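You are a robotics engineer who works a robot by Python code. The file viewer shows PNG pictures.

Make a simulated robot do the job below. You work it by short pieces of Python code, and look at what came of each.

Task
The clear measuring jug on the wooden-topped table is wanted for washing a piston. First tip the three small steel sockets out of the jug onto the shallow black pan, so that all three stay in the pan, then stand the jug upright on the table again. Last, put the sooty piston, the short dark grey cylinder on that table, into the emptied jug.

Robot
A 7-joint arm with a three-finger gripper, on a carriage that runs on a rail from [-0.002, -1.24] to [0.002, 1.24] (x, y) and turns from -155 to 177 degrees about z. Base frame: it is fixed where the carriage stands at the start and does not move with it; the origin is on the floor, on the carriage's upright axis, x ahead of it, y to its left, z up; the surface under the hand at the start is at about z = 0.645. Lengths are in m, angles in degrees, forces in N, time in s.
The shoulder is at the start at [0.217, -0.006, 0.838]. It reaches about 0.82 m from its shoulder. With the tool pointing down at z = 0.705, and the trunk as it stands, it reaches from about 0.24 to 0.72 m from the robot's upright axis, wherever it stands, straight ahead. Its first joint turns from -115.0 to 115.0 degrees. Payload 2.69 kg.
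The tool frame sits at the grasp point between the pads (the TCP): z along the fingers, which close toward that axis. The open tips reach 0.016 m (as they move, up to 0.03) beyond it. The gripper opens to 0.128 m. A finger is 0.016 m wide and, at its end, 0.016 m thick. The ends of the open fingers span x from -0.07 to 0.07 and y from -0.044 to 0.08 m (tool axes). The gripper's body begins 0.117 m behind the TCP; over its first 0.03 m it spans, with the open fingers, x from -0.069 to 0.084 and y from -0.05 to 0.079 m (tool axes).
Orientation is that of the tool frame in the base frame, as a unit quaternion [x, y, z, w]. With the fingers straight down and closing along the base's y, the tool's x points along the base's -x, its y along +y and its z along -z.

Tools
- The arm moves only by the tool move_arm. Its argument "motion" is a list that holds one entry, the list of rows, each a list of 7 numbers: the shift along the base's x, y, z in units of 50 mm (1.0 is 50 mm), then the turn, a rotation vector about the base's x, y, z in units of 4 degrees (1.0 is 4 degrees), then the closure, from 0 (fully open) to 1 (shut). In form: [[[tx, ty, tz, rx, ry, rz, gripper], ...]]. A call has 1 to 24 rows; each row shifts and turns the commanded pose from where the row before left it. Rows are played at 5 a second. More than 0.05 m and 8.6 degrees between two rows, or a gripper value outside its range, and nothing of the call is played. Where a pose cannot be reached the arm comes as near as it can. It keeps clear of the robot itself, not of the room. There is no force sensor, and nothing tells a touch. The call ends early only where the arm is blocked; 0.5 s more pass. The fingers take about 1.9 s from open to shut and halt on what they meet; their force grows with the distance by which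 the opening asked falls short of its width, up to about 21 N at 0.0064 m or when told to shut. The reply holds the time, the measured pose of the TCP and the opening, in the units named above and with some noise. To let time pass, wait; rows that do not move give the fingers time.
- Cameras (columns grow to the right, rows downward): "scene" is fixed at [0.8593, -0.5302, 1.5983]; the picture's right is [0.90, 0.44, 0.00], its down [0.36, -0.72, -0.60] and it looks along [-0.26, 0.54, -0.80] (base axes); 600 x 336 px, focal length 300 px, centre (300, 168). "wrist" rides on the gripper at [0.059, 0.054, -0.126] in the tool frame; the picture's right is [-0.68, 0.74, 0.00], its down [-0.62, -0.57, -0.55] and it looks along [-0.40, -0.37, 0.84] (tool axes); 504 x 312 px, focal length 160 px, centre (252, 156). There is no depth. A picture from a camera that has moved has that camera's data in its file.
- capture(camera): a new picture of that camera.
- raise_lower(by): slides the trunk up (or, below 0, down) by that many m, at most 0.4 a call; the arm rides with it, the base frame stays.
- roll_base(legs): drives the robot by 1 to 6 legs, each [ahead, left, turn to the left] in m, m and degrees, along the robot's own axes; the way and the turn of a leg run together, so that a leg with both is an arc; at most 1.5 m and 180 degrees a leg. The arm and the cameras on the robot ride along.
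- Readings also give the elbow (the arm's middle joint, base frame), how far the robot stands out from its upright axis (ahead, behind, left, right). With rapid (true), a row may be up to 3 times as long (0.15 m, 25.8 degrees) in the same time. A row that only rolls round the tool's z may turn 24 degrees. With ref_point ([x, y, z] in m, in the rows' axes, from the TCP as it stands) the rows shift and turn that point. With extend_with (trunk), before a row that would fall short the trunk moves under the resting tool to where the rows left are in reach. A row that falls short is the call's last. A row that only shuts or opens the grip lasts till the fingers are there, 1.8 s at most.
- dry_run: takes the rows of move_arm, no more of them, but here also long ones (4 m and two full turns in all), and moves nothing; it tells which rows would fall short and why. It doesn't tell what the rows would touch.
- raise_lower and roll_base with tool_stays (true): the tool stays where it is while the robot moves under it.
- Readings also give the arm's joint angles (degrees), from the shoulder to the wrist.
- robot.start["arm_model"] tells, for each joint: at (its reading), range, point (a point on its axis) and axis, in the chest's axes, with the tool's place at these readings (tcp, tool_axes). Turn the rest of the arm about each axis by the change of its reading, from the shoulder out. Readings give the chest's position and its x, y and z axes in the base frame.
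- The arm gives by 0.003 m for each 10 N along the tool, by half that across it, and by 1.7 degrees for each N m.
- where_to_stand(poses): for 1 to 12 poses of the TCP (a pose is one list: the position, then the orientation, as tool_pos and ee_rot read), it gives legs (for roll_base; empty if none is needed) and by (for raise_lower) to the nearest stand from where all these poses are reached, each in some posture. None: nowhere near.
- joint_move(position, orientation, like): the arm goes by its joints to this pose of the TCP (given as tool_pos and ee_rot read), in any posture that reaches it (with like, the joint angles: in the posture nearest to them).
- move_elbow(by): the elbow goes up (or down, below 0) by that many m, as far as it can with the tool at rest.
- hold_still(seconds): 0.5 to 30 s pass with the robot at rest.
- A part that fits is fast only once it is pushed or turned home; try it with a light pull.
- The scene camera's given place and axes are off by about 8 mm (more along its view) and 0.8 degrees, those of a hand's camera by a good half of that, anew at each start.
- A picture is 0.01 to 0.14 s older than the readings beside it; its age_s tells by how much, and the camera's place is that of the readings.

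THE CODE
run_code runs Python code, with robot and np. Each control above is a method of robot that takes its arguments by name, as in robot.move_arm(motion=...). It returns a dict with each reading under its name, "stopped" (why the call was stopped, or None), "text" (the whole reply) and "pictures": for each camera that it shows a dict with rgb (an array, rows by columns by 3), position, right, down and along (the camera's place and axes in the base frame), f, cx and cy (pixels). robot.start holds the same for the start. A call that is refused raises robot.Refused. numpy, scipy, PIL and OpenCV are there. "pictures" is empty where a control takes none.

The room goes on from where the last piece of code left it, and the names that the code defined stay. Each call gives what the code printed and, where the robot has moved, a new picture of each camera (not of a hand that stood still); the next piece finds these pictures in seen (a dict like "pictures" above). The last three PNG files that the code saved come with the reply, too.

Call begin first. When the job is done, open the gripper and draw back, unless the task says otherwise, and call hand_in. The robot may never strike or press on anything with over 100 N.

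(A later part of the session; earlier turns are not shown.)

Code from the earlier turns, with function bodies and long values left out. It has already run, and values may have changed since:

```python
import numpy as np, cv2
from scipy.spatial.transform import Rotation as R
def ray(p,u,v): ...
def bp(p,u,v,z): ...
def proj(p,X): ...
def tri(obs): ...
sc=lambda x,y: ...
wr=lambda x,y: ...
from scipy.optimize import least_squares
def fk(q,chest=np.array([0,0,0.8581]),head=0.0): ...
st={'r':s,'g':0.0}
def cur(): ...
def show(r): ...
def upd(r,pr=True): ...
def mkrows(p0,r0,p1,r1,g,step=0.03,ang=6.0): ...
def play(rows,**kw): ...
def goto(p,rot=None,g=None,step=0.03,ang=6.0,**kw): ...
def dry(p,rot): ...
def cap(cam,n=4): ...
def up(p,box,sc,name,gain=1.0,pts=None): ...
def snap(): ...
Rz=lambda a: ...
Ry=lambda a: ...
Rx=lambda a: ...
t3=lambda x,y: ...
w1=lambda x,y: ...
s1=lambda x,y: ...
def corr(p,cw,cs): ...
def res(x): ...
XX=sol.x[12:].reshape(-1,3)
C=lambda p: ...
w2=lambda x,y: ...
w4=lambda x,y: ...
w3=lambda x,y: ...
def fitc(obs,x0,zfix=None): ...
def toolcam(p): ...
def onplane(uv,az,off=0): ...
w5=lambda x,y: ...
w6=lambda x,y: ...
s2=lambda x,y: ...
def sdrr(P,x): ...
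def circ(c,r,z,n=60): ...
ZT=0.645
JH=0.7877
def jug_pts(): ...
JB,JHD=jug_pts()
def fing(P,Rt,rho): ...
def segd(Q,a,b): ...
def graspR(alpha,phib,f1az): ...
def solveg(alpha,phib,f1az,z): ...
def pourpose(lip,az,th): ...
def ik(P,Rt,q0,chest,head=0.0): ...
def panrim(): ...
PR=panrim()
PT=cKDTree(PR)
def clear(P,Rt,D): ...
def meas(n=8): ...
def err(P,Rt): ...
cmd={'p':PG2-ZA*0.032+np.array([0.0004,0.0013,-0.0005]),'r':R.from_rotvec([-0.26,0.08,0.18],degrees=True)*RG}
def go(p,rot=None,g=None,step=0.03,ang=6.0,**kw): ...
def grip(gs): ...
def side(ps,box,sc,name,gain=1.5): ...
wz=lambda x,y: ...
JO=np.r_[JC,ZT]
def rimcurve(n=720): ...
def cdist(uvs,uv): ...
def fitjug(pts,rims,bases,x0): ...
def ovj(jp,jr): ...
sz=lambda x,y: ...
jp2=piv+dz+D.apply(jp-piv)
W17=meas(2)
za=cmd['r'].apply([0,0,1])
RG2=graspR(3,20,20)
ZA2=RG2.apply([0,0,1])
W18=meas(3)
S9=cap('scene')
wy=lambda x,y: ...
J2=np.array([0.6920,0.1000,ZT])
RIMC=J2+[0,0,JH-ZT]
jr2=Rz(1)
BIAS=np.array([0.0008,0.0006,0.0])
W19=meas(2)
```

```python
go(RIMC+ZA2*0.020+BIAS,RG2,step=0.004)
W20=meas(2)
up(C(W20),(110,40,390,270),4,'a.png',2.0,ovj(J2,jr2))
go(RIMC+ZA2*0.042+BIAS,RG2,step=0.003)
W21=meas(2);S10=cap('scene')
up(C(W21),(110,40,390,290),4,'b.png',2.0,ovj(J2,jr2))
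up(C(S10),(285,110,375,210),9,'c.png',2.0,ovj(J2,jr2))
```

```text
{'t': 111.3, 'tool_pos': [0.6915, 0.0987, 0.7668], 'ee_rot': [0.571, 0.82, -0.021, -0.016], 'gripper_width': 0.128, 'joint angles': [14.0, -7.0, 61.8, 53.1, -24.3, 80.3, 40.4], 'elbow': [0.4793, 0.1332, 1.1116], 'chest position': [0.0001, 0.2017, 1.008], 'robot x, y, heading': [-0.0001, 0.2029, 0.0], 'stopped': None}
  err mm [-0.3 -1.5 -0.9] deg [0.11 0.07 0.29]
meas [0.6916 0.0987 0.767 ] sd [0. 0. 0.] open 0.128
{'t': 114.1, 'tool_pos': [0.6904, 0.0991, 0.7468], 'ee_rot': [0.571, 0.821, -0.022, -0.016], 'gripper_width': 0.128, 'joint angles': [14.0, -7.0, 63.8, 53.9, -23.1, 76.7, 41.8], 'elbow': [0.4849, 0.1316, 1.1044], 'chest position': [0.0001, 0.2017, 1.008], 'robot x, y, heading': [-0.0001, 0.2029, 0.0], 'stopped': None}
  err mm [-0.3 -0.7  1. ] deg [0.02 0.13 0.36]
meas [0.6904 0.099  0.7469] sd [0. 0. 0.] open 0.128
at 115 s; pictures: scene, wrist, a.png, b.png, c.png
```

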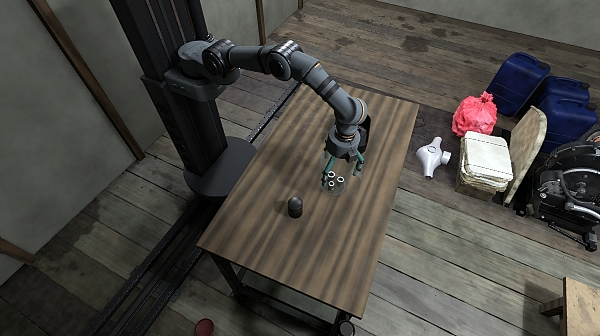

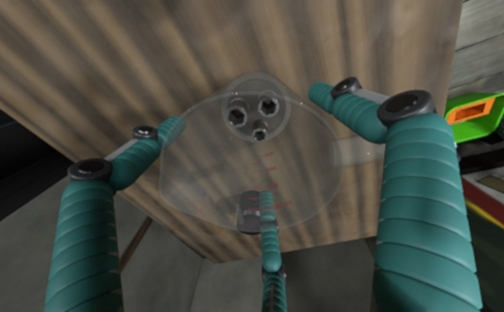

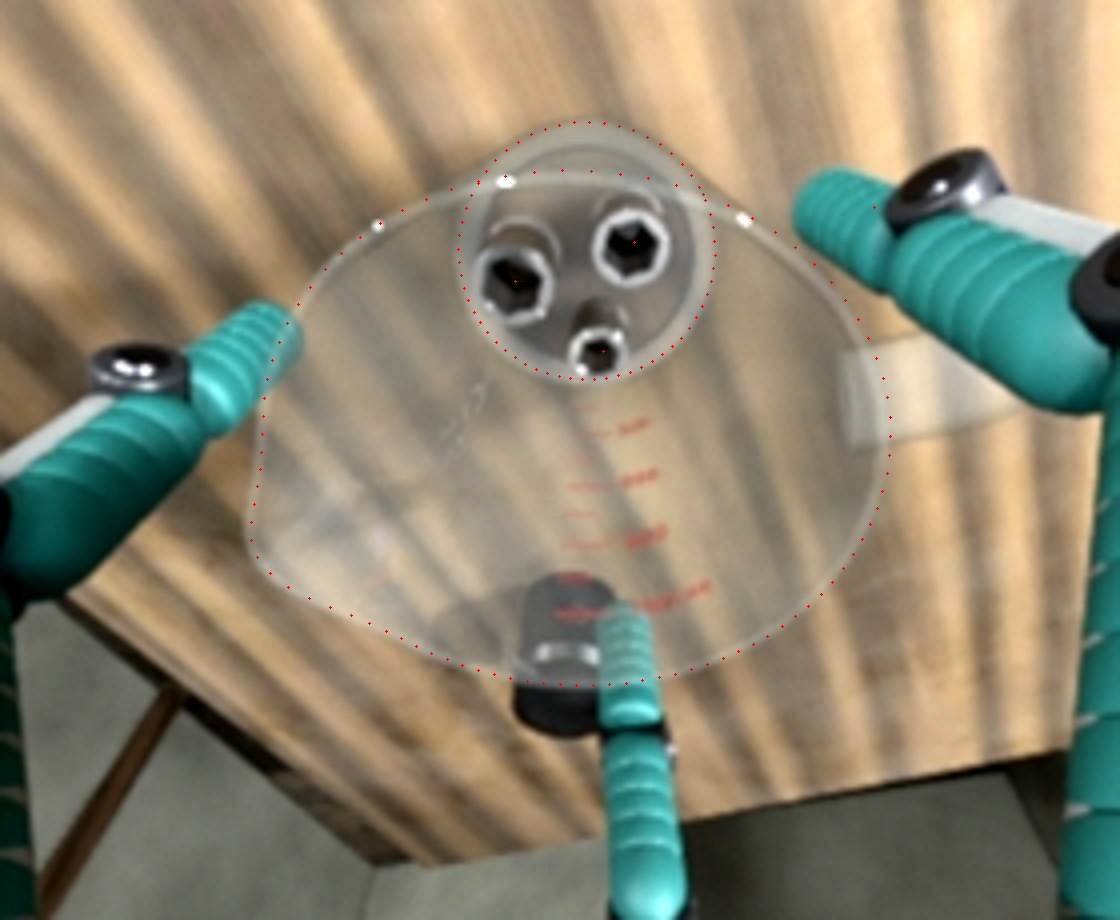

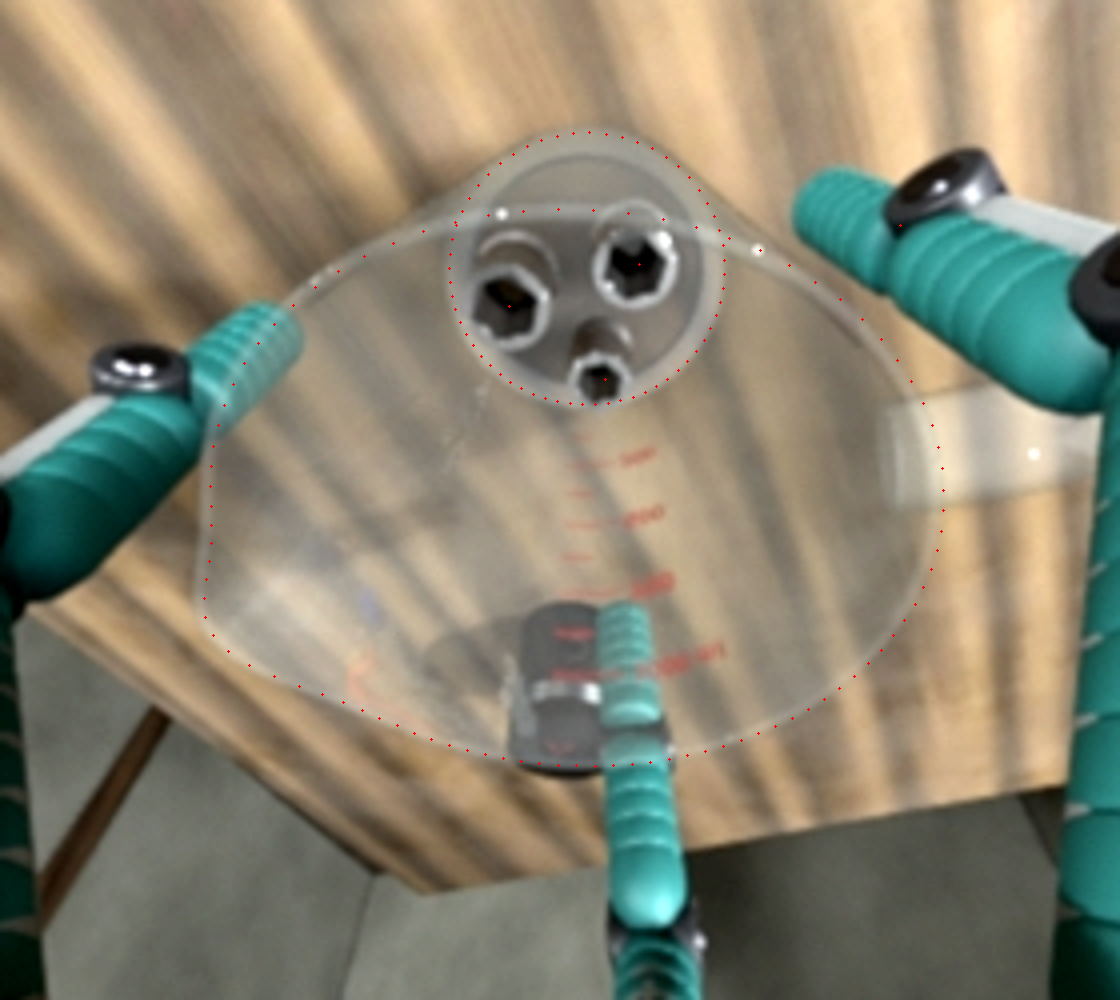

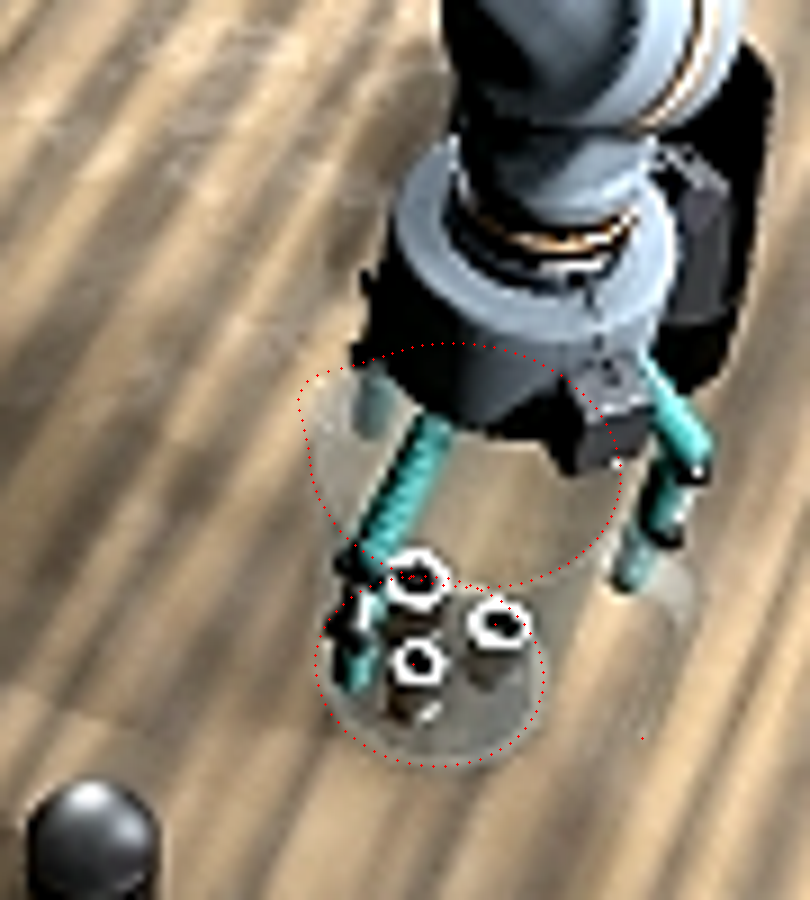

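```python
go(RIMC+ZA2*0.047+BIAS,RG2,step=0.003)
W22=meas(2)
grip([0.04,0.04,0.07,0.07,0.1,0.1,0.2,0.2,0.2])
W23=meas(2);S11=cap('scene')
up(C(W22),(110,40,390,290),4,'a.png',2.0,ovj(J2,jr2))
up(C(W23),(110,40,390,290),4,'b.png',2.0,ovj(J2,jr2))
```

```text
{'t': 115.9, 'tool_pos': [0.6906, 0.0995, 0.7404], 'ee_rot': [0.572, 0.82, -0.021, -0.016], 'gripper_width': 0.128, 'joint angles': [14.0, -7.0, 64.3, 54.3, -22.7, 75.7, 42.1], 'elbow': [0.4853, 0.1303, 1.1023], 'chest position': [0.0002, 0.2017, 1.008], 'robot x, y, heading': [-0.0001, 0.2029, 0.0], 'stopped': None}
  err mm [ 0.1 -0.3 -0.4] deg [0.11 0.06 0.2 ]
meas [0.6906 0.0993 0.7408] sd [0. 0. 0.] open 0.128
{'t': 119.3, 'tool_pos': [0.6897, 0.0993, 0.7409], 'ee_rot': [0.569, 0.822, -0.02, -0.013], 'gripper_width': 0.1156, 'joint angles': [14.1, -7.1, 63.9, 54.9, -22.4, 74.9, 42.3], 'elbow': [0.4861, 0.1292, 1.1035], 'chest position': [-0.0001, 0.2019, 1.008], 'robot x, y, heading': [-0.0001, 0.2029, 0.0], 'stopped': None}
meas [0.6897 0.0992 0.7408] sd [0. 0. 0.] open 0.1156
at 120 s; pictures: scene, wrist, a.png, b.png
```

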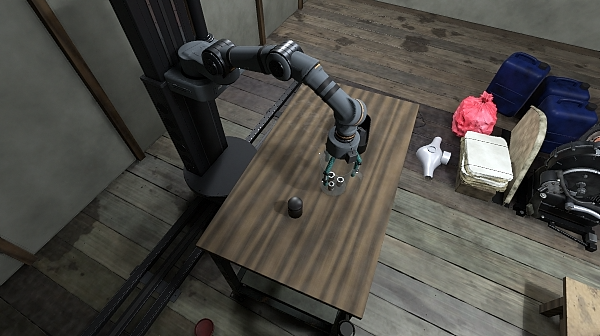

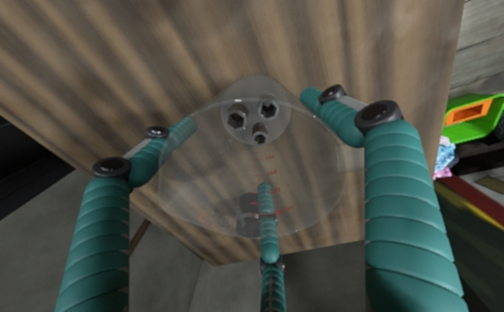

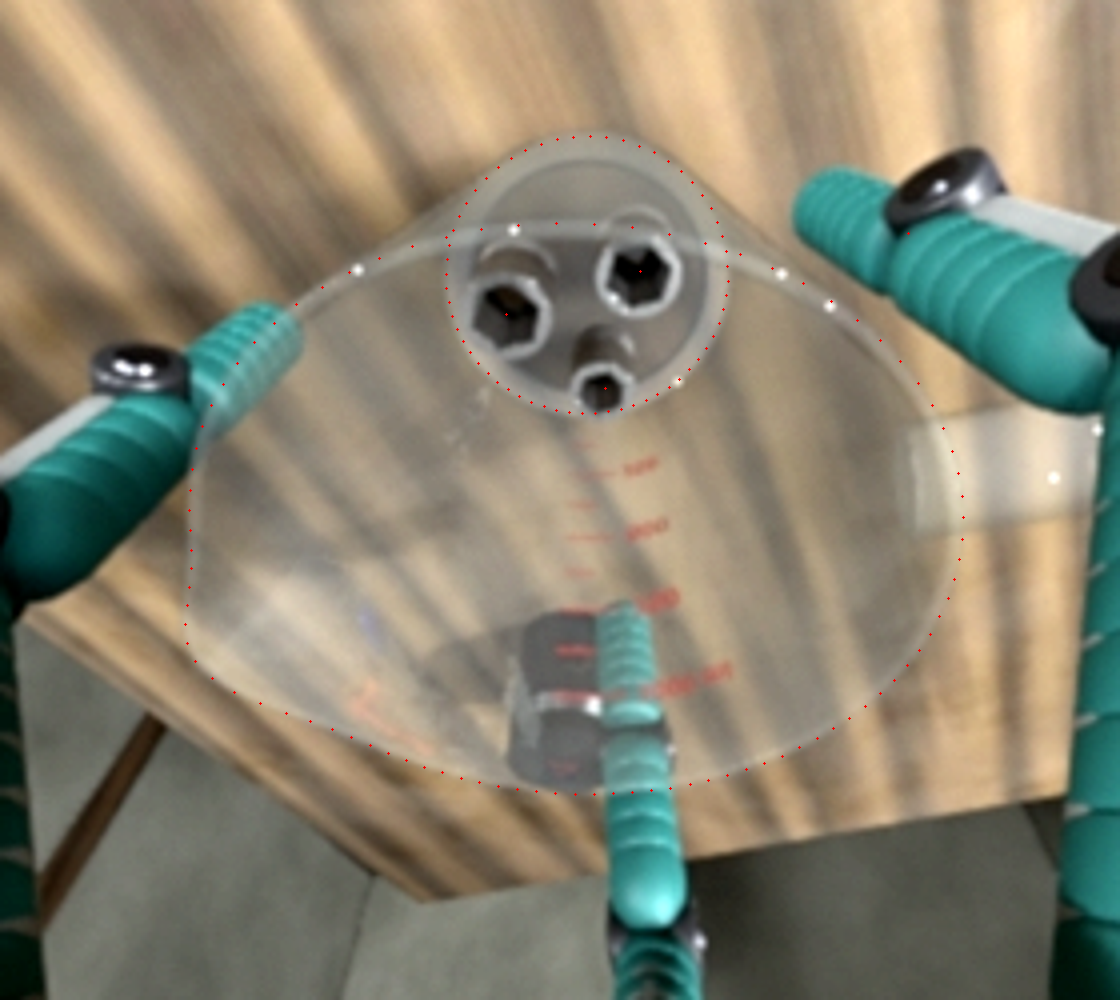

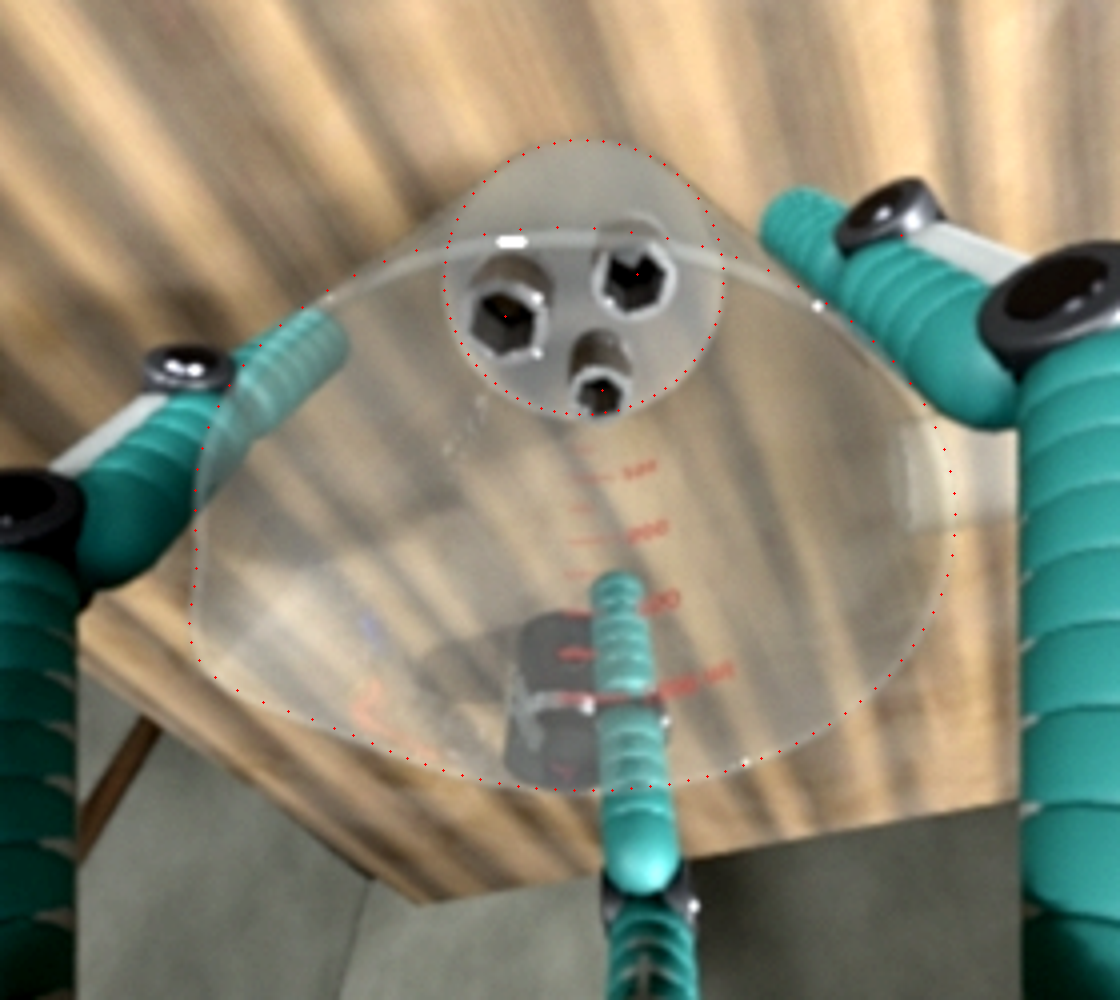

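```python
P_,R_=cur(); rel_p=jr2.inv().apply(P_-J2); rel_r=jr2.inv()*R_
GCMD=(cmd['p'].copy(),cmd['r'])
go(cmd['p']+[0,0,0.03],step=0.005)
W24=meas(2)
def jugnow():
    P_,R_=cur();jr=R_*rel_r.inv();return P_-jr.apply(rel_p),jr
print(jugnow()[0])
up(C(W24),(110,40,390,290),4,'a.png',2.0,ovj(*jugnow()))
S12=cap('scene');up(C(S12),(285,110,375,210),9,'b.png',2.0,ovj(*jugnow()))
```

```text
{'t': 122.0, 'tool_pos': [0.6894, 0.0994, 0.7708], 'ee_rot': [0.571, 0.821, -0.021, -0.015], 'gripper_width': 0.1156, 'joint angles': [13.8, -6.8, 60.9, 54.1, -24.2, 80.0, 40.5], 'elbow': [0.4782, 0.1332, 1.1172], 'chest position': [0.0003, 0.2017, 1.008], 'robot x, y, heading': [-0.0001, 0.2029, 0.0], 'stopped': None}
  err mm [-1.1 -0.4  0. ] deg [ 0.05 -0.03  0.36]
meas [0.6895 0.0993 0.7704] sd [0.     0.0001 0.    ] open 0.1156
[0.6914 0.1002 0.6746]
at 123 s; pictures: scene, wrist, a.png, b.png
```

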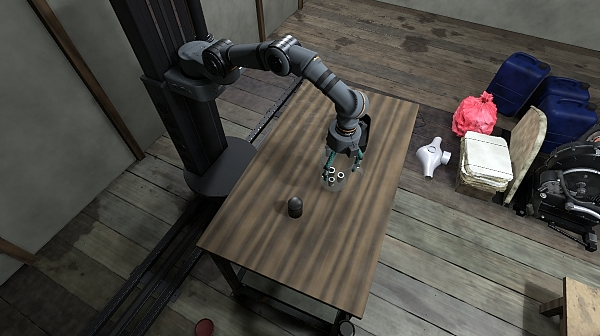

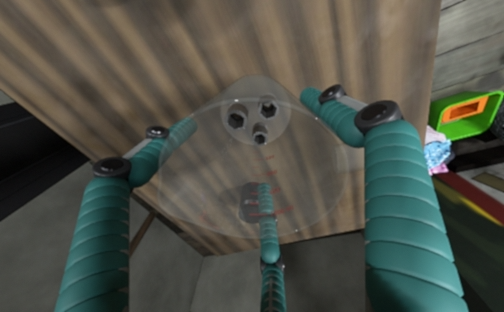

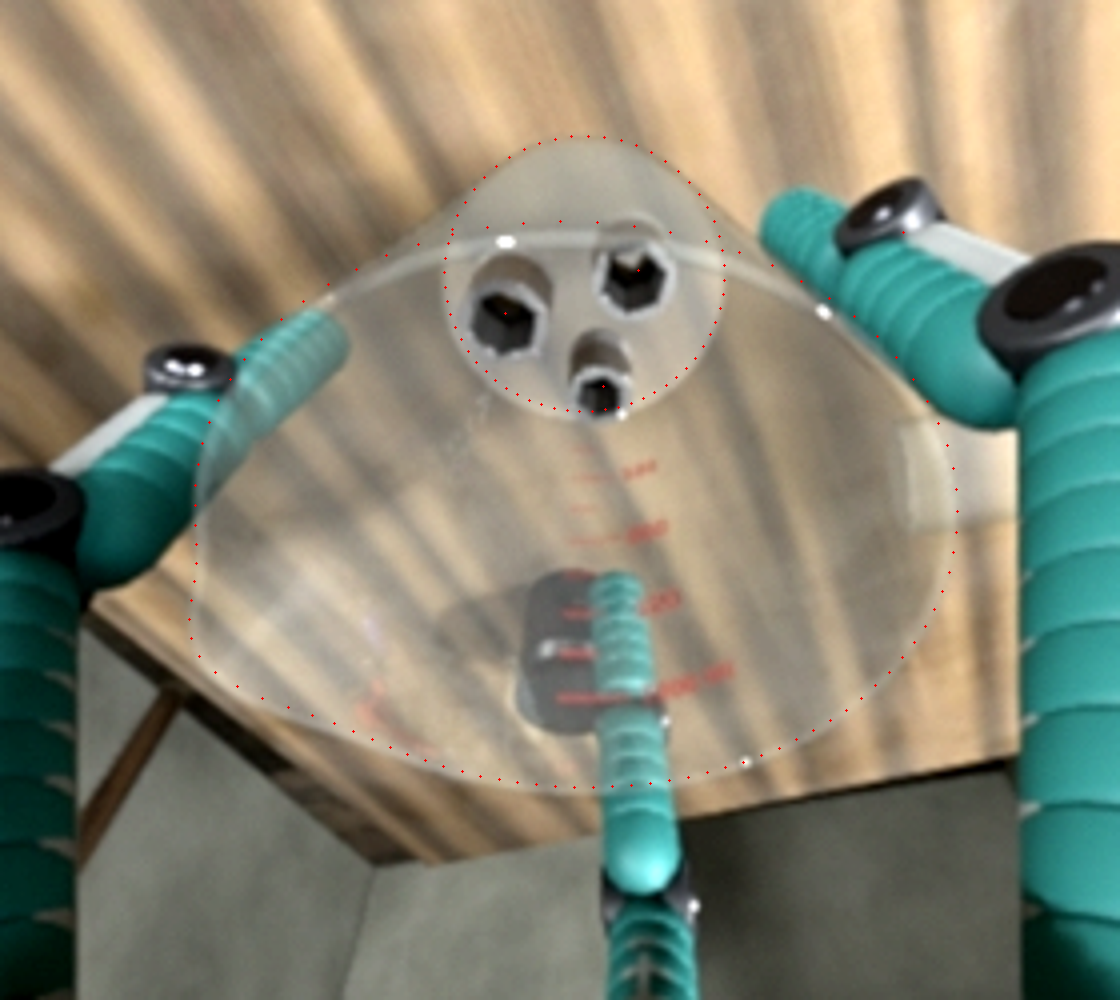

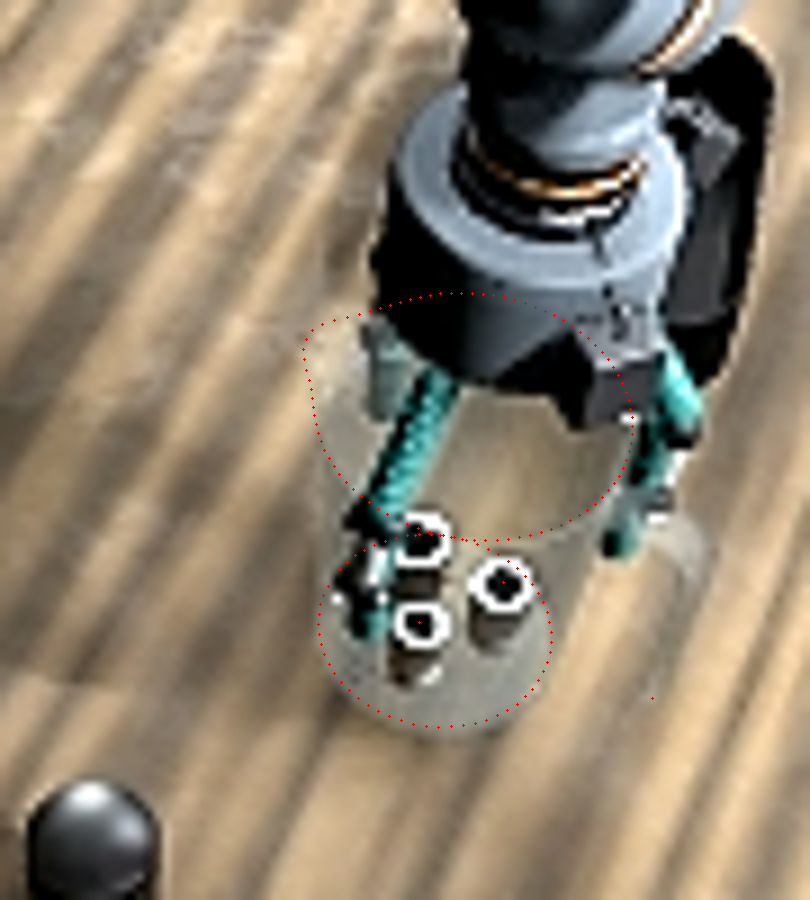

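```python
PAZ=190.0
LIPJ=np.array([0.063*np.cos(np.radians(PAZ)),0.063*np.sin(np.radians(PAZ)),JH-ZT])
JBL=JB-[0,0,ZT];JHL=JHD-[0,0,ZT]
def pour(lip,az,th):
    ax=np.array([-np.sin(np.radians(az)),np.cos(np.radians(az)),0])
    D=R.from_rotvec(ax*np.radians(th))*Rz(az-PAZ)
    jb=np.array(lip)-D.apply(LIPJ)
    return jb+D.apply(rel_p),D*rel_r,jb,D
BODY=np.vstack([circ([0,0],0.052,z) for z in np.linspace(-0.117,-0.195,12)]+[circ([0,0],0.04,z) for z in np.linspace(-0.195,-0.23,5)])
def sph(c,r):
    u=np.random.RandomState(0).randn(600,3);return c+r*u/np.linalg.norm(u,axis=1)[:,None]
WR=sph(np.array([0,0,-0.28]),0.062)
FG=np.vstack([np.linspace([0.07*np.cos(a),0.07*np.sin(a),0.02],[0.075*np.cos(a),0.075*np.sin(a),-0.065],15) for a in np.radians([90,210,330])]+[np.linspace([0.035*np.cos(a),0.035*np.sin(a),-0.12],[0.075*np.cos(a),0.075*np.sin(a),-0.065],15) for a in np.radians([90,210,330])])
def pclear(Q):
    d,i=PT.query(Q);return d.min()
def clr(P,Rt,jb,D):
    J=jb+D.apply(np.vstack([JBL[::3],JHL]));b=P+Rt.apply(BODY);w=P+Rt.apply(WR);f=P+Rt.apply(FG)
    return dict(jug=pclear(J),jz=J[:,2].min()-0.70,body=pclear(b),bz=b[:,2].min()-0.68,wr=pclear(w),wz=w[:,2].min()-ZT-0.003,fg=pclear(f)-0.012)
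AZ=-90
for th in (0,20,40,60,70,80,90,95,100,105,110,115,120,125,130):
    for lz in np.arange(0.70,0.92,0.002):
        c=clr(*pour([0.672,0.396,lz],AZ,th))
        if min(c.values())>0.012:break
    print(th,round(lz,3),{k:round(v,3) for k,v in c.items()})
```

```text
0 0.856 {'jug': np.float64(0.016), 'jz': np.float64(0.013), 'body': np.float64(0.228), 'bz': np.float64(0.243), 'wr': np.float64(0.33), 'wz': np.float64(0.379), 'fg': np.float64(0.083)}
20 0.842 {'jug': np.float64(0.018), 'jz': np.float64(0.013), 'body': np.float64(0.222), 'bz': np.float64(0.235), 'wr': np.float64(0.331), 'wz': np.float64(0.376), 'fg': np.float64(0.08)}
40 0.812 {'jug': np.float64(0.029), 'jz': np.float64(0.012), 'body': np.float64(0.187), 'bz': np.float64(0.197), 'wr': np.float64(0.28), 'wz': np.float64(0.329), 'fg': np.float64(0.063)}
60 0.772 {'jug': np.float64(0.038), 'jz': np.float64(0.013), 'body': np.float64(0.135), 'bz': np.float64(0.14), 'wr': np.float64(0.195), 'wz': np.float64(0.242), 'fg': np.float64(0.043)}
70 0.748 {'jug': np.float64(0.032), 'jz': np.float64(0.013), 'body': np.float64(0.105), 'bz': np.float64(0.106), 'wr': np.float64(0.148), 'wz': np.float64(0.187), 'fg': np.float64(0.031)}
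80 0.724 {'jug': np.float64(0.023), 'jz': np.float64(0.014), 'body': np.float64(0.064), 'bz': np.float64(0.071), 'wr': np.float64(0.102), 'wz': np.float64(0.127), 'fg': np.float64(0.018)}
90 0.72 {'jug': np.float64(0.032), 'jz': np.float64(0.014), 'body': np.float64(0.039), 'bz': np.float64(0.054), 'wr': np.float64(0.079), 'wz': np.float64(0.084), 'fg': np.float64(0.026)}
95 0.72 {'jug': np.float64(0.038), 'jz': np.float64(0.014), 'body': np.float64(0.028), 'bz': np.float64(0.045), 'wr': np.float64(0.07), 'wz': np.float64(0.063), 'fg': np.float64(0.031)}
100 0.72 {'jug': np.float64(0.042), 'jz': np.float64(0.014), 'body': np.float64(0.017), 'bz': np.float64(0.031), 'wr': np.float64(0.062), 'wz': np.float64(0.042), 'fg': np.float64(0.035)}
105 0.728 {'jug': np.float64(0.049), 'jz': np.float64(0.022), 'body': np.float64(0.014), 'bz': np.float64(0.026), 'wr': np.float64(0.059), 'wz': np.float64(0.029), 'fg': np.float64(0.04)}
110 0.74 {'jug': np.float64(0.059), 'jz': np.float64(0.034), 'body': np.float64(0.013), 'bz': np.float64(0.025), 'wr': np.float64(0.056), 'wz': np.float64(0.02), 'fg': np.float64(0.048)}
115 0.754 {'jug': np.float64(0.071), 'jz': np.float64(0.048), 'body': np.float64(0.015), 'bz': np.float64(0.024), 'wr': np.float64(0.052), 'wz': np.float64(0.012), 'fg': np.float64(0.058)}
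120 0.776 {'jug': np.float64(0.091), 'jz': np.float64(0.071), 'body': np.float64(0.022), 'bz': np.float64(0.031), 'wr': np.float64(0.049), 'wz': np.float64(0.014), 'fg': np.float64(0.076)}
125 0.796 {'jug': np.float64(0.11), 'jz': np.float64(0.091), 'body': np.float64(0.027), 'bz': np.float64(0.036), 'wr': np.float64(0.044), 'wz': np.float64(0.013), 'fg': np.float64(0.091)}
130 0.816 {'jug': np.float64(0.129), 'jz': np.float64(0.111), 'body': np.float64(0.036), 'bz': np.float64(0.041), 'wr': np.float64(0.037), 'wz': np.float64(0.013), 'fg': np.float64(0.103)}
at 123 s; pictures: none, as the robot has not moved
```

```python
BIAS2=GCMD[0]-(J2+jr2.apply(rel_p));print(BIAS2)
go(cmd['p']+[-0.02,0.01,0.055],step=0.008)
P,Rt,jb,D=pour([0.66,0.22,0.87],AZ,0)
print(dry(P,Rt))
go(P,Rt,step=0.01,ang=4)
r=upd(robot.roll_base(legs=[[0,0.09,0]],tool_stays=True))
r=upd(robot.raise_lower(by=-0.05,tool_stays=True))
W25=meas(2);err(cmd['p'],cmd['r'])
up(C(W25),(110,40,390,290),4,'a.png',2.0,ovj(*jugnow()))
```

```text
[ 0.0008  0.0006 -0.    ]
{'t': 125.1, 'tool_pos': [0.6705, 0.108, 0.8255], 'ee_rot': [0.571, 0.821, -0.021, -0.015], 'gripper_width': 0.1156, 'joint angles': [13.9, -7.8, 50.9, 61.6, -25.3, 83.1, 40.2], 'elbow': [0.4548, 0.1384, 1.1633], 'chest position': [0.0005, 0.2017, 1.0079], 'robot x, y, heading': [-0.0001, 0.2029, 0.0], 'stopped': None}
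  err mm [ 0.  -1.8 -0.3] deg [ 0.05 -0.03  0.36]
every row is in reach
{'t': 129.5, 'tool_pos': [0.6607, 0.279, 0.8237], 'ee_rot': [-0.085, 0.996, -0.025, 0.002], 'gripper_width': 0.1156, 'joint angles': [8.5, -23.0, 46.8, 70.2, -24.1, 74.6, -14.6], 'elbow': [0.4367, 0.2357, 1.182], 'chest position': [0.0003, 0.2017, 1.008], 'robot x, y, heading': [-0.0001, 0.2029, 0.0], 'stopped': None}
  err mm [ 0.4 -1.6  0.6] deg [-0.16  0.07  0.14]
{'t': 132.2, 'tool_pos': [0.6591, 0.2789, 0.824], 'ee_rot': [-0.085, 0.996, -0.025, 0.002], 'gripper_width': 0.1156, 'joint angles': [15.4, -20.9, 44.8, 74.6, -23.0, 71.2, -22.3], 'elbow': [0.438, 0.2706, 1.1844], 'chest position': [0.0003, 0.2909, 1.0074], 'robot x, y, heading': [-0.0006, 0.2911, 0.1], 'stopped': None}
{'t': 133.4, 'tool_pos': [0.6604, 0.2787, 0.825], 'ee_rot': [-0.085, 0.996, -0.025, 0.002], 'gripper_width': 0.1156, 'joint angles': [13.6, -18.5, 41.2, 69.0, -26.8, 82.6, -27.5], 'elbow': [0.4296, 0.2726, 1.1509], 'chest position': [0.0005, 0.293, 0.9579], 'robot x, y, heading': [-0.0007, 0.2913, 0.1], 'stopped': None}
meas [0.6586 0.2792 0.8235] sd [0. 0. 0.] open 0.1156
  err mm [-1.7 -1.4  0.3] deg [-0.16  0.07  0.14]
at 134 s; pictures: scene, wrist, a.png
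```

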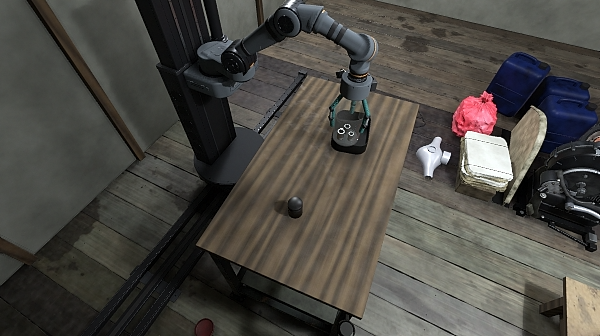

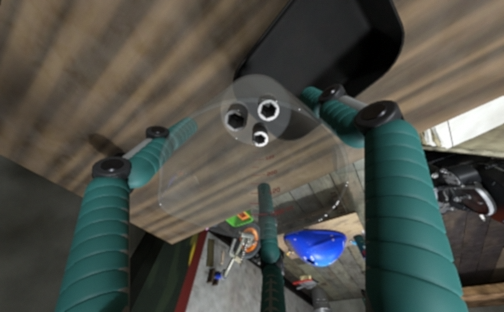

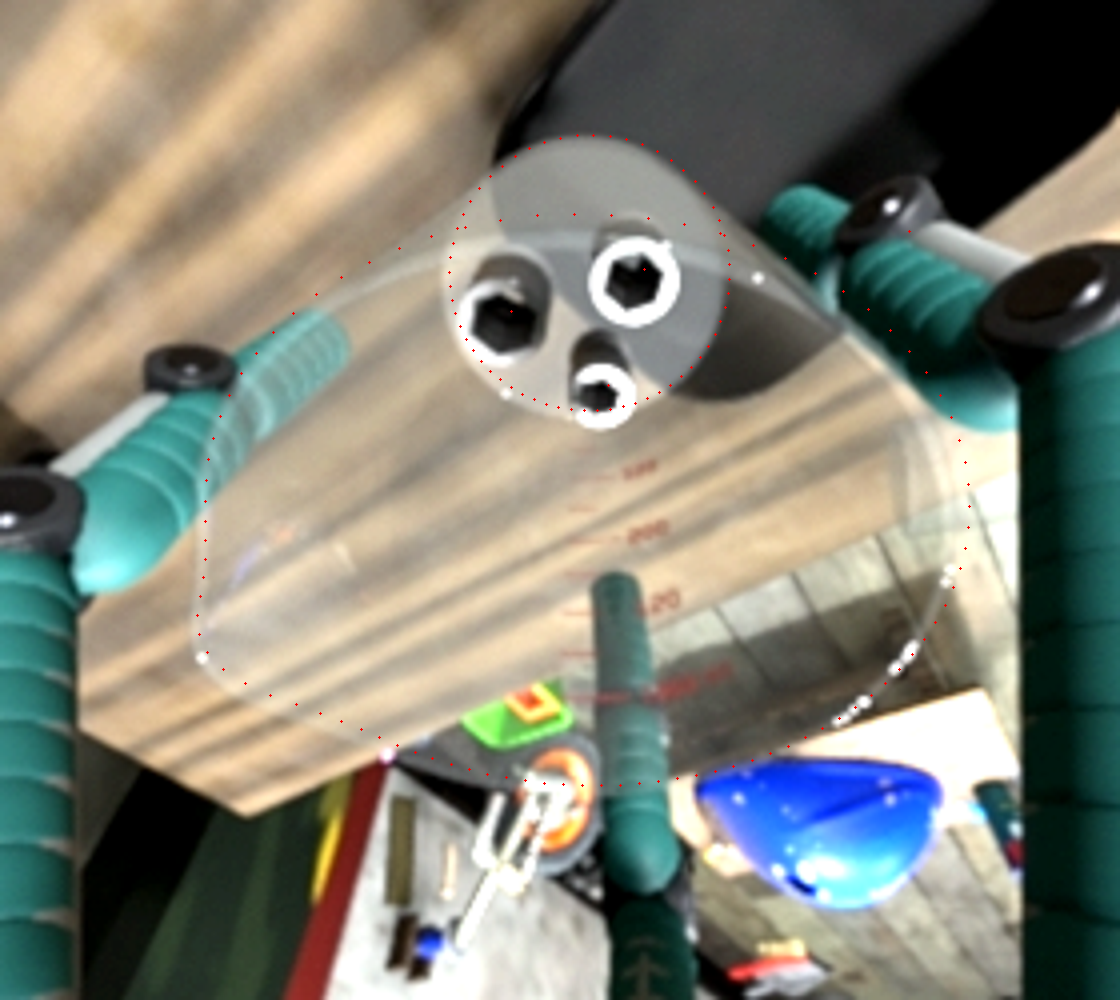

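```python
cmd['p']=(cur()[0]+cmd['p'])/2
TH=[0,20,40,60,70,80,90,100,105,110,115,120,125,130]
LZ=[0.87,0.852,0.822,0.780,0.756,0.735,0.728,0.726,0.732,0.744,0.758,0.778,0.798,0.818]
LY=[0.22,0.31,0.37,0.396]+[0.396]*10
LX=[0.66,0.665,0.67,0.672]+[0.672]*10
def ppose(th,dz=0):
    return pour([np.interp(th,TH,LX),np.interp(th,TH,LY),np.interp(th,TH,LZ)+dz],AZ,th)
def pathrows(poses):
    rows=[];p,r=cmd['p'],cmd['r']
    for P,Rt in poses:
        rows.append(list((P-p)/0.05)+list((Rt*r.inv()).as_rotvec(degrees=True)/4)+[st['g']]);p,r=P,Rt
    return rows,p,r
def tilt(a,b,step,dz=0):
    n=int(np.ceil(abs(b-a)/step));rows,p,r=pathrows([ppose(t,dz)[:2] for t in np.linspace(a,b,n+1)[1:]])
    out=play(rows);cmd['p'],cmd['r']=p,r
    if out['stopped']: cmd['p'],cmd['r']=cur()
    err(p,r)
rows,_,_=pathrows([ppose(t)[:2] for t in np.linspace(0,130,23)[1:]])
t=robot.dry_run(motion=[[[float(x) for x in r] for r in rows]])['text'];print(t)
if 'every row' in t:
    tilt(0,55,2.4)
    W26=meas(2);S13=cap('scene')
    up(C(W26),(110,40,390,290),4,'a.png',1.5,ovj(*jugnow())+[PR])
    up(C(S13),(295,50,405,190),7,'b.png',1.5,ovj(*jugnow())+[PR])
```

```text
every row is in reach
{'t': 139.3, 'tool_pos': [0.672, 0.4611, 0.8138], 'ee_rot': [-0.076, 0.895, 0.437, 0.04], 'gripper_width': 0.1156, 'joint angles': [21.5, -22.4, 54.9, 71.5, 35.6, 80.1, -62.4], 'elbow': [0.4613, 0.2401, 1.0941], 'chest position': [0.0004, 0.2916, 0.9589], 'robot x, y, heading': [-0.0007, 0.2912, 0.1], 'stopped': None}
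  err mm [ 0.2 -1.6  0.6] deg [-0.25 -0.05  0.34]
meas [0.6721 0.4614 0.8142] sd [0.0001 0.0001 0.    ] open 0.1156
at 140 s; pictures: scene, wrist, a.png, b.png
```

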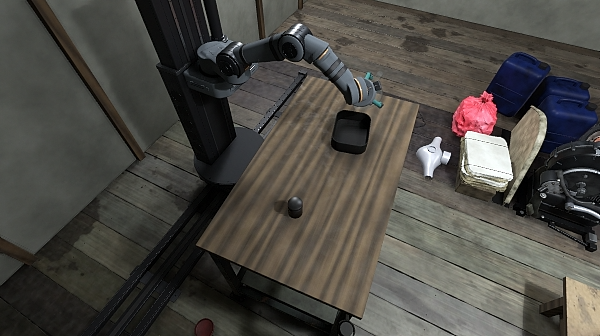

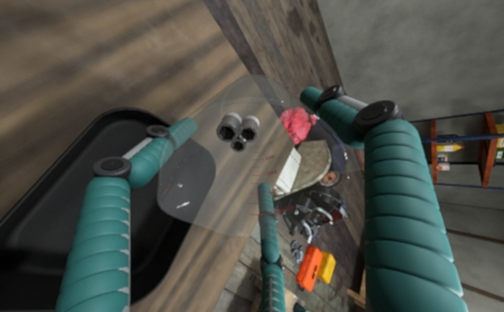

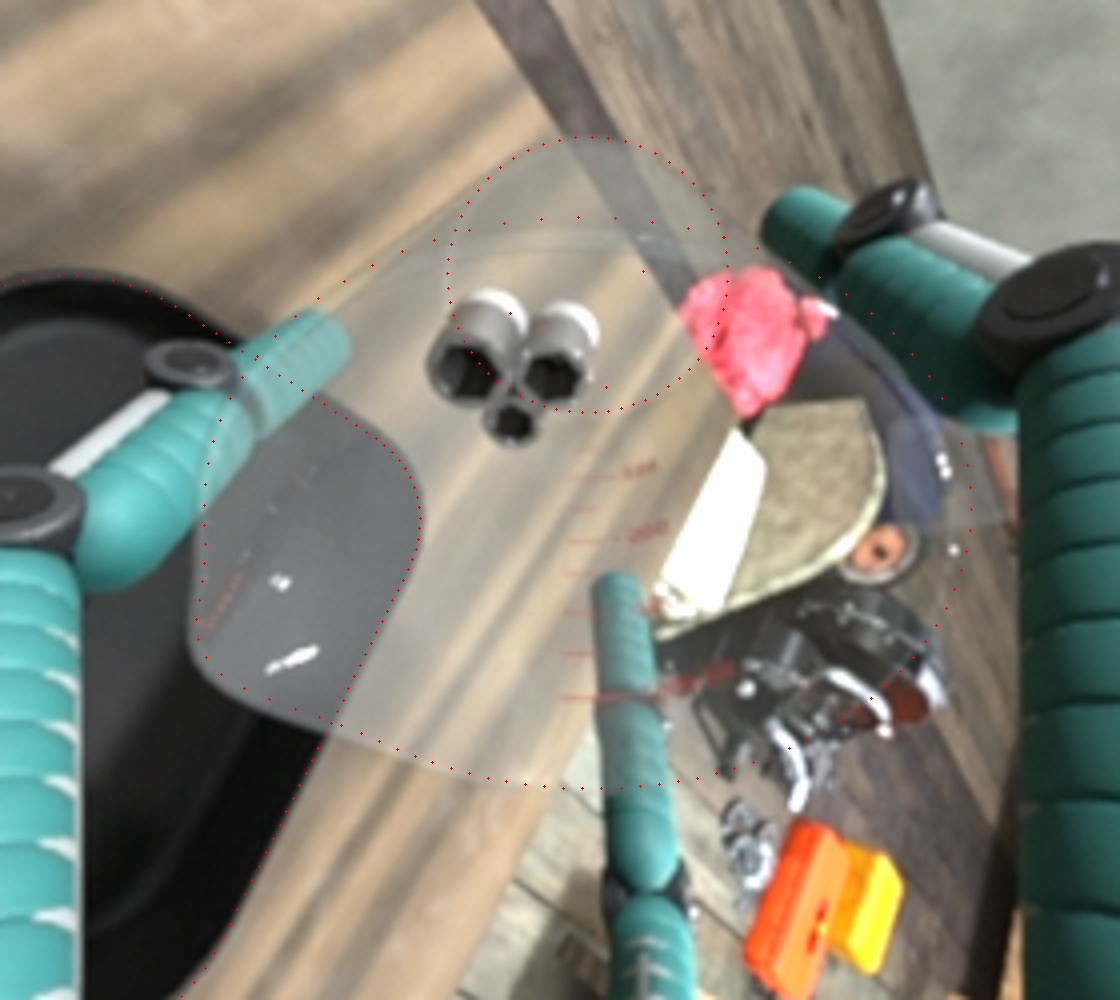

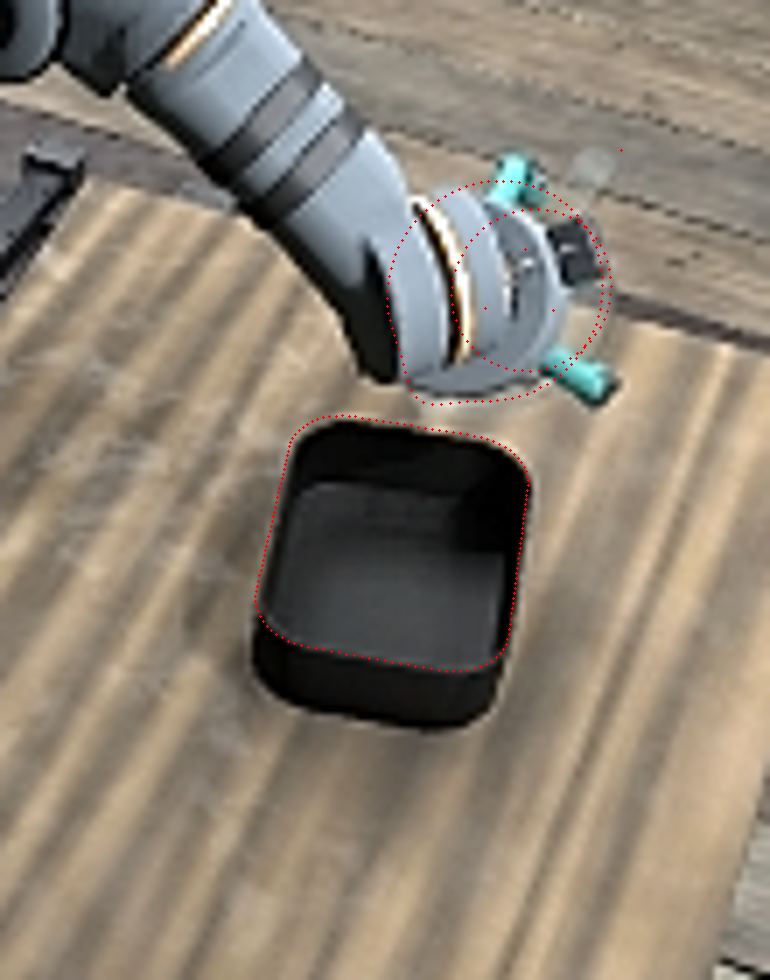

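```python
tilt(55,82,1.5)
def look(tag=''):
    W=meas(2);S=cap('scene')
    P_,R_=cur()
    up(C(W),(0,40,400,312),3,'a.png',1.5,ovj(*jugnow())[:2]+[PR])
    up(C(S),(285,60,405,200),7,'b.png',1.5,[PR,P_+R_.apply([[0,0,-0.28]])])
    return W,S
W27,S14=look()
```

```text
{'t': 144.3, 'tool_pos': [0.6725, 0.4493, 0.7882], 'ee_rot': [-0.063, 0.768, 0.635, 0.057], 'gripper_width': 0.1156, 'joint angles': [26.4, -20.6, 77.4, 59.8, 46.4, 103.5, -89.6], 'elbow': [0.49, 0.191, 0.9885], 'chest position': [0.0004, 0.2916, 0.9589], 'robot x, y, heading': [-0.0007, 0.2912, 0.1], 'stopped': None}
  err mm [ 0.2 -1.6  1.1] deg [-0.11 -0.11  0.13]
meas [0.6723 0.4497 0.7882] sd [0. 0. 0.] open 0.1156
at 145 s; pictures: scene, wrist, a.png, b.png
```

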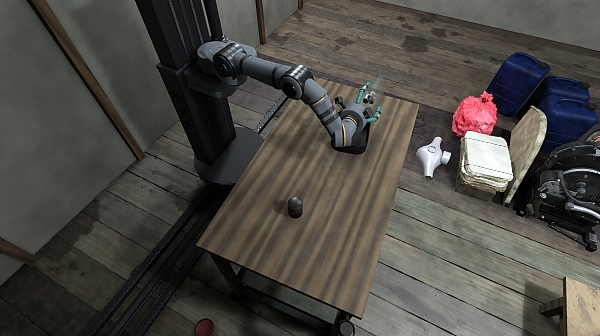

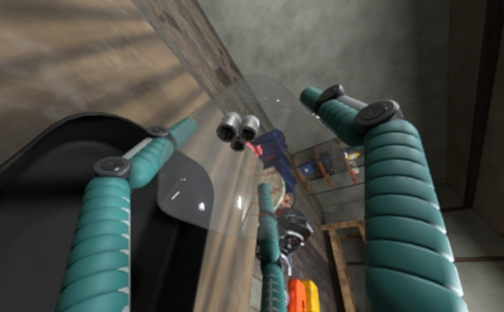

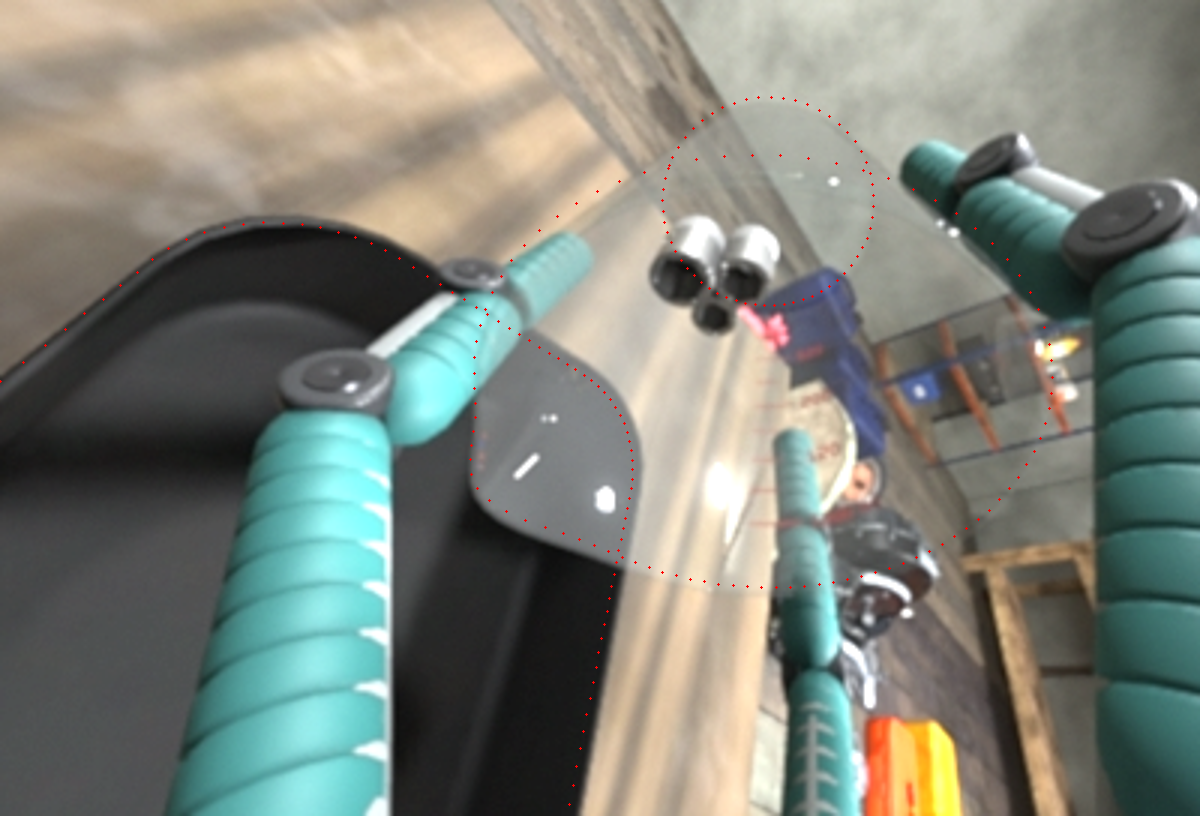

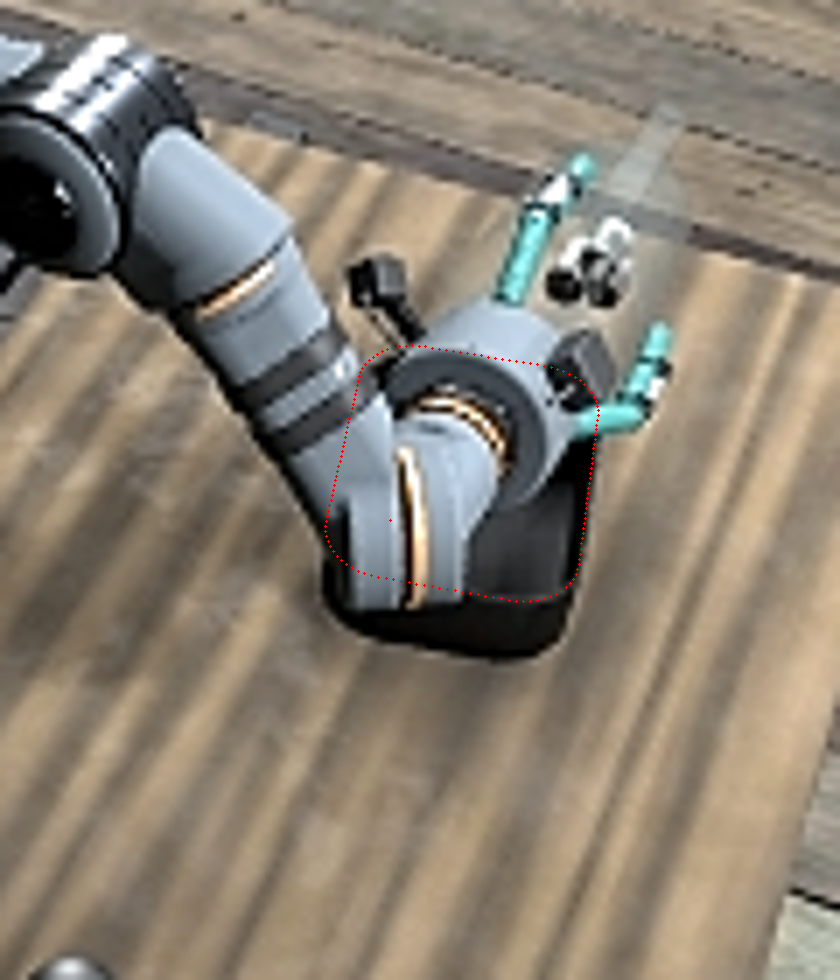

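```python
tilt(82,100,0.8)
robot.hold_still(seconds=1)
W28,S15=look()
```

```text
{'t': 150.3, 'tool_pos': [0.6717, 0.4309, 0.7937], 'ee_rot': [-0.053, 0.66, 0.747, 0.064], 'gripper_width': 0.1156, 'joint angles': [25.0, -16.1, 95.4, 39.0, 44.6, 126.1, -97.9], 'elbow': [0.4815, 0.1822, 0.8975], 'chest position': [0.0003, 0.2918, 0.9589], 'robot x, y, heading': [-0.0007, 0.2913, 0.1], 'stopped': None}
  err mm [-0.6 -0.8 -0.1] deg [-0.22  0.05  0.24]
meas [0.6717 0.4309 0.7936] sd [0. 0. 0.] open 0.1156
at 152 s; pictures: scene, wrist, a.png, b.png
```

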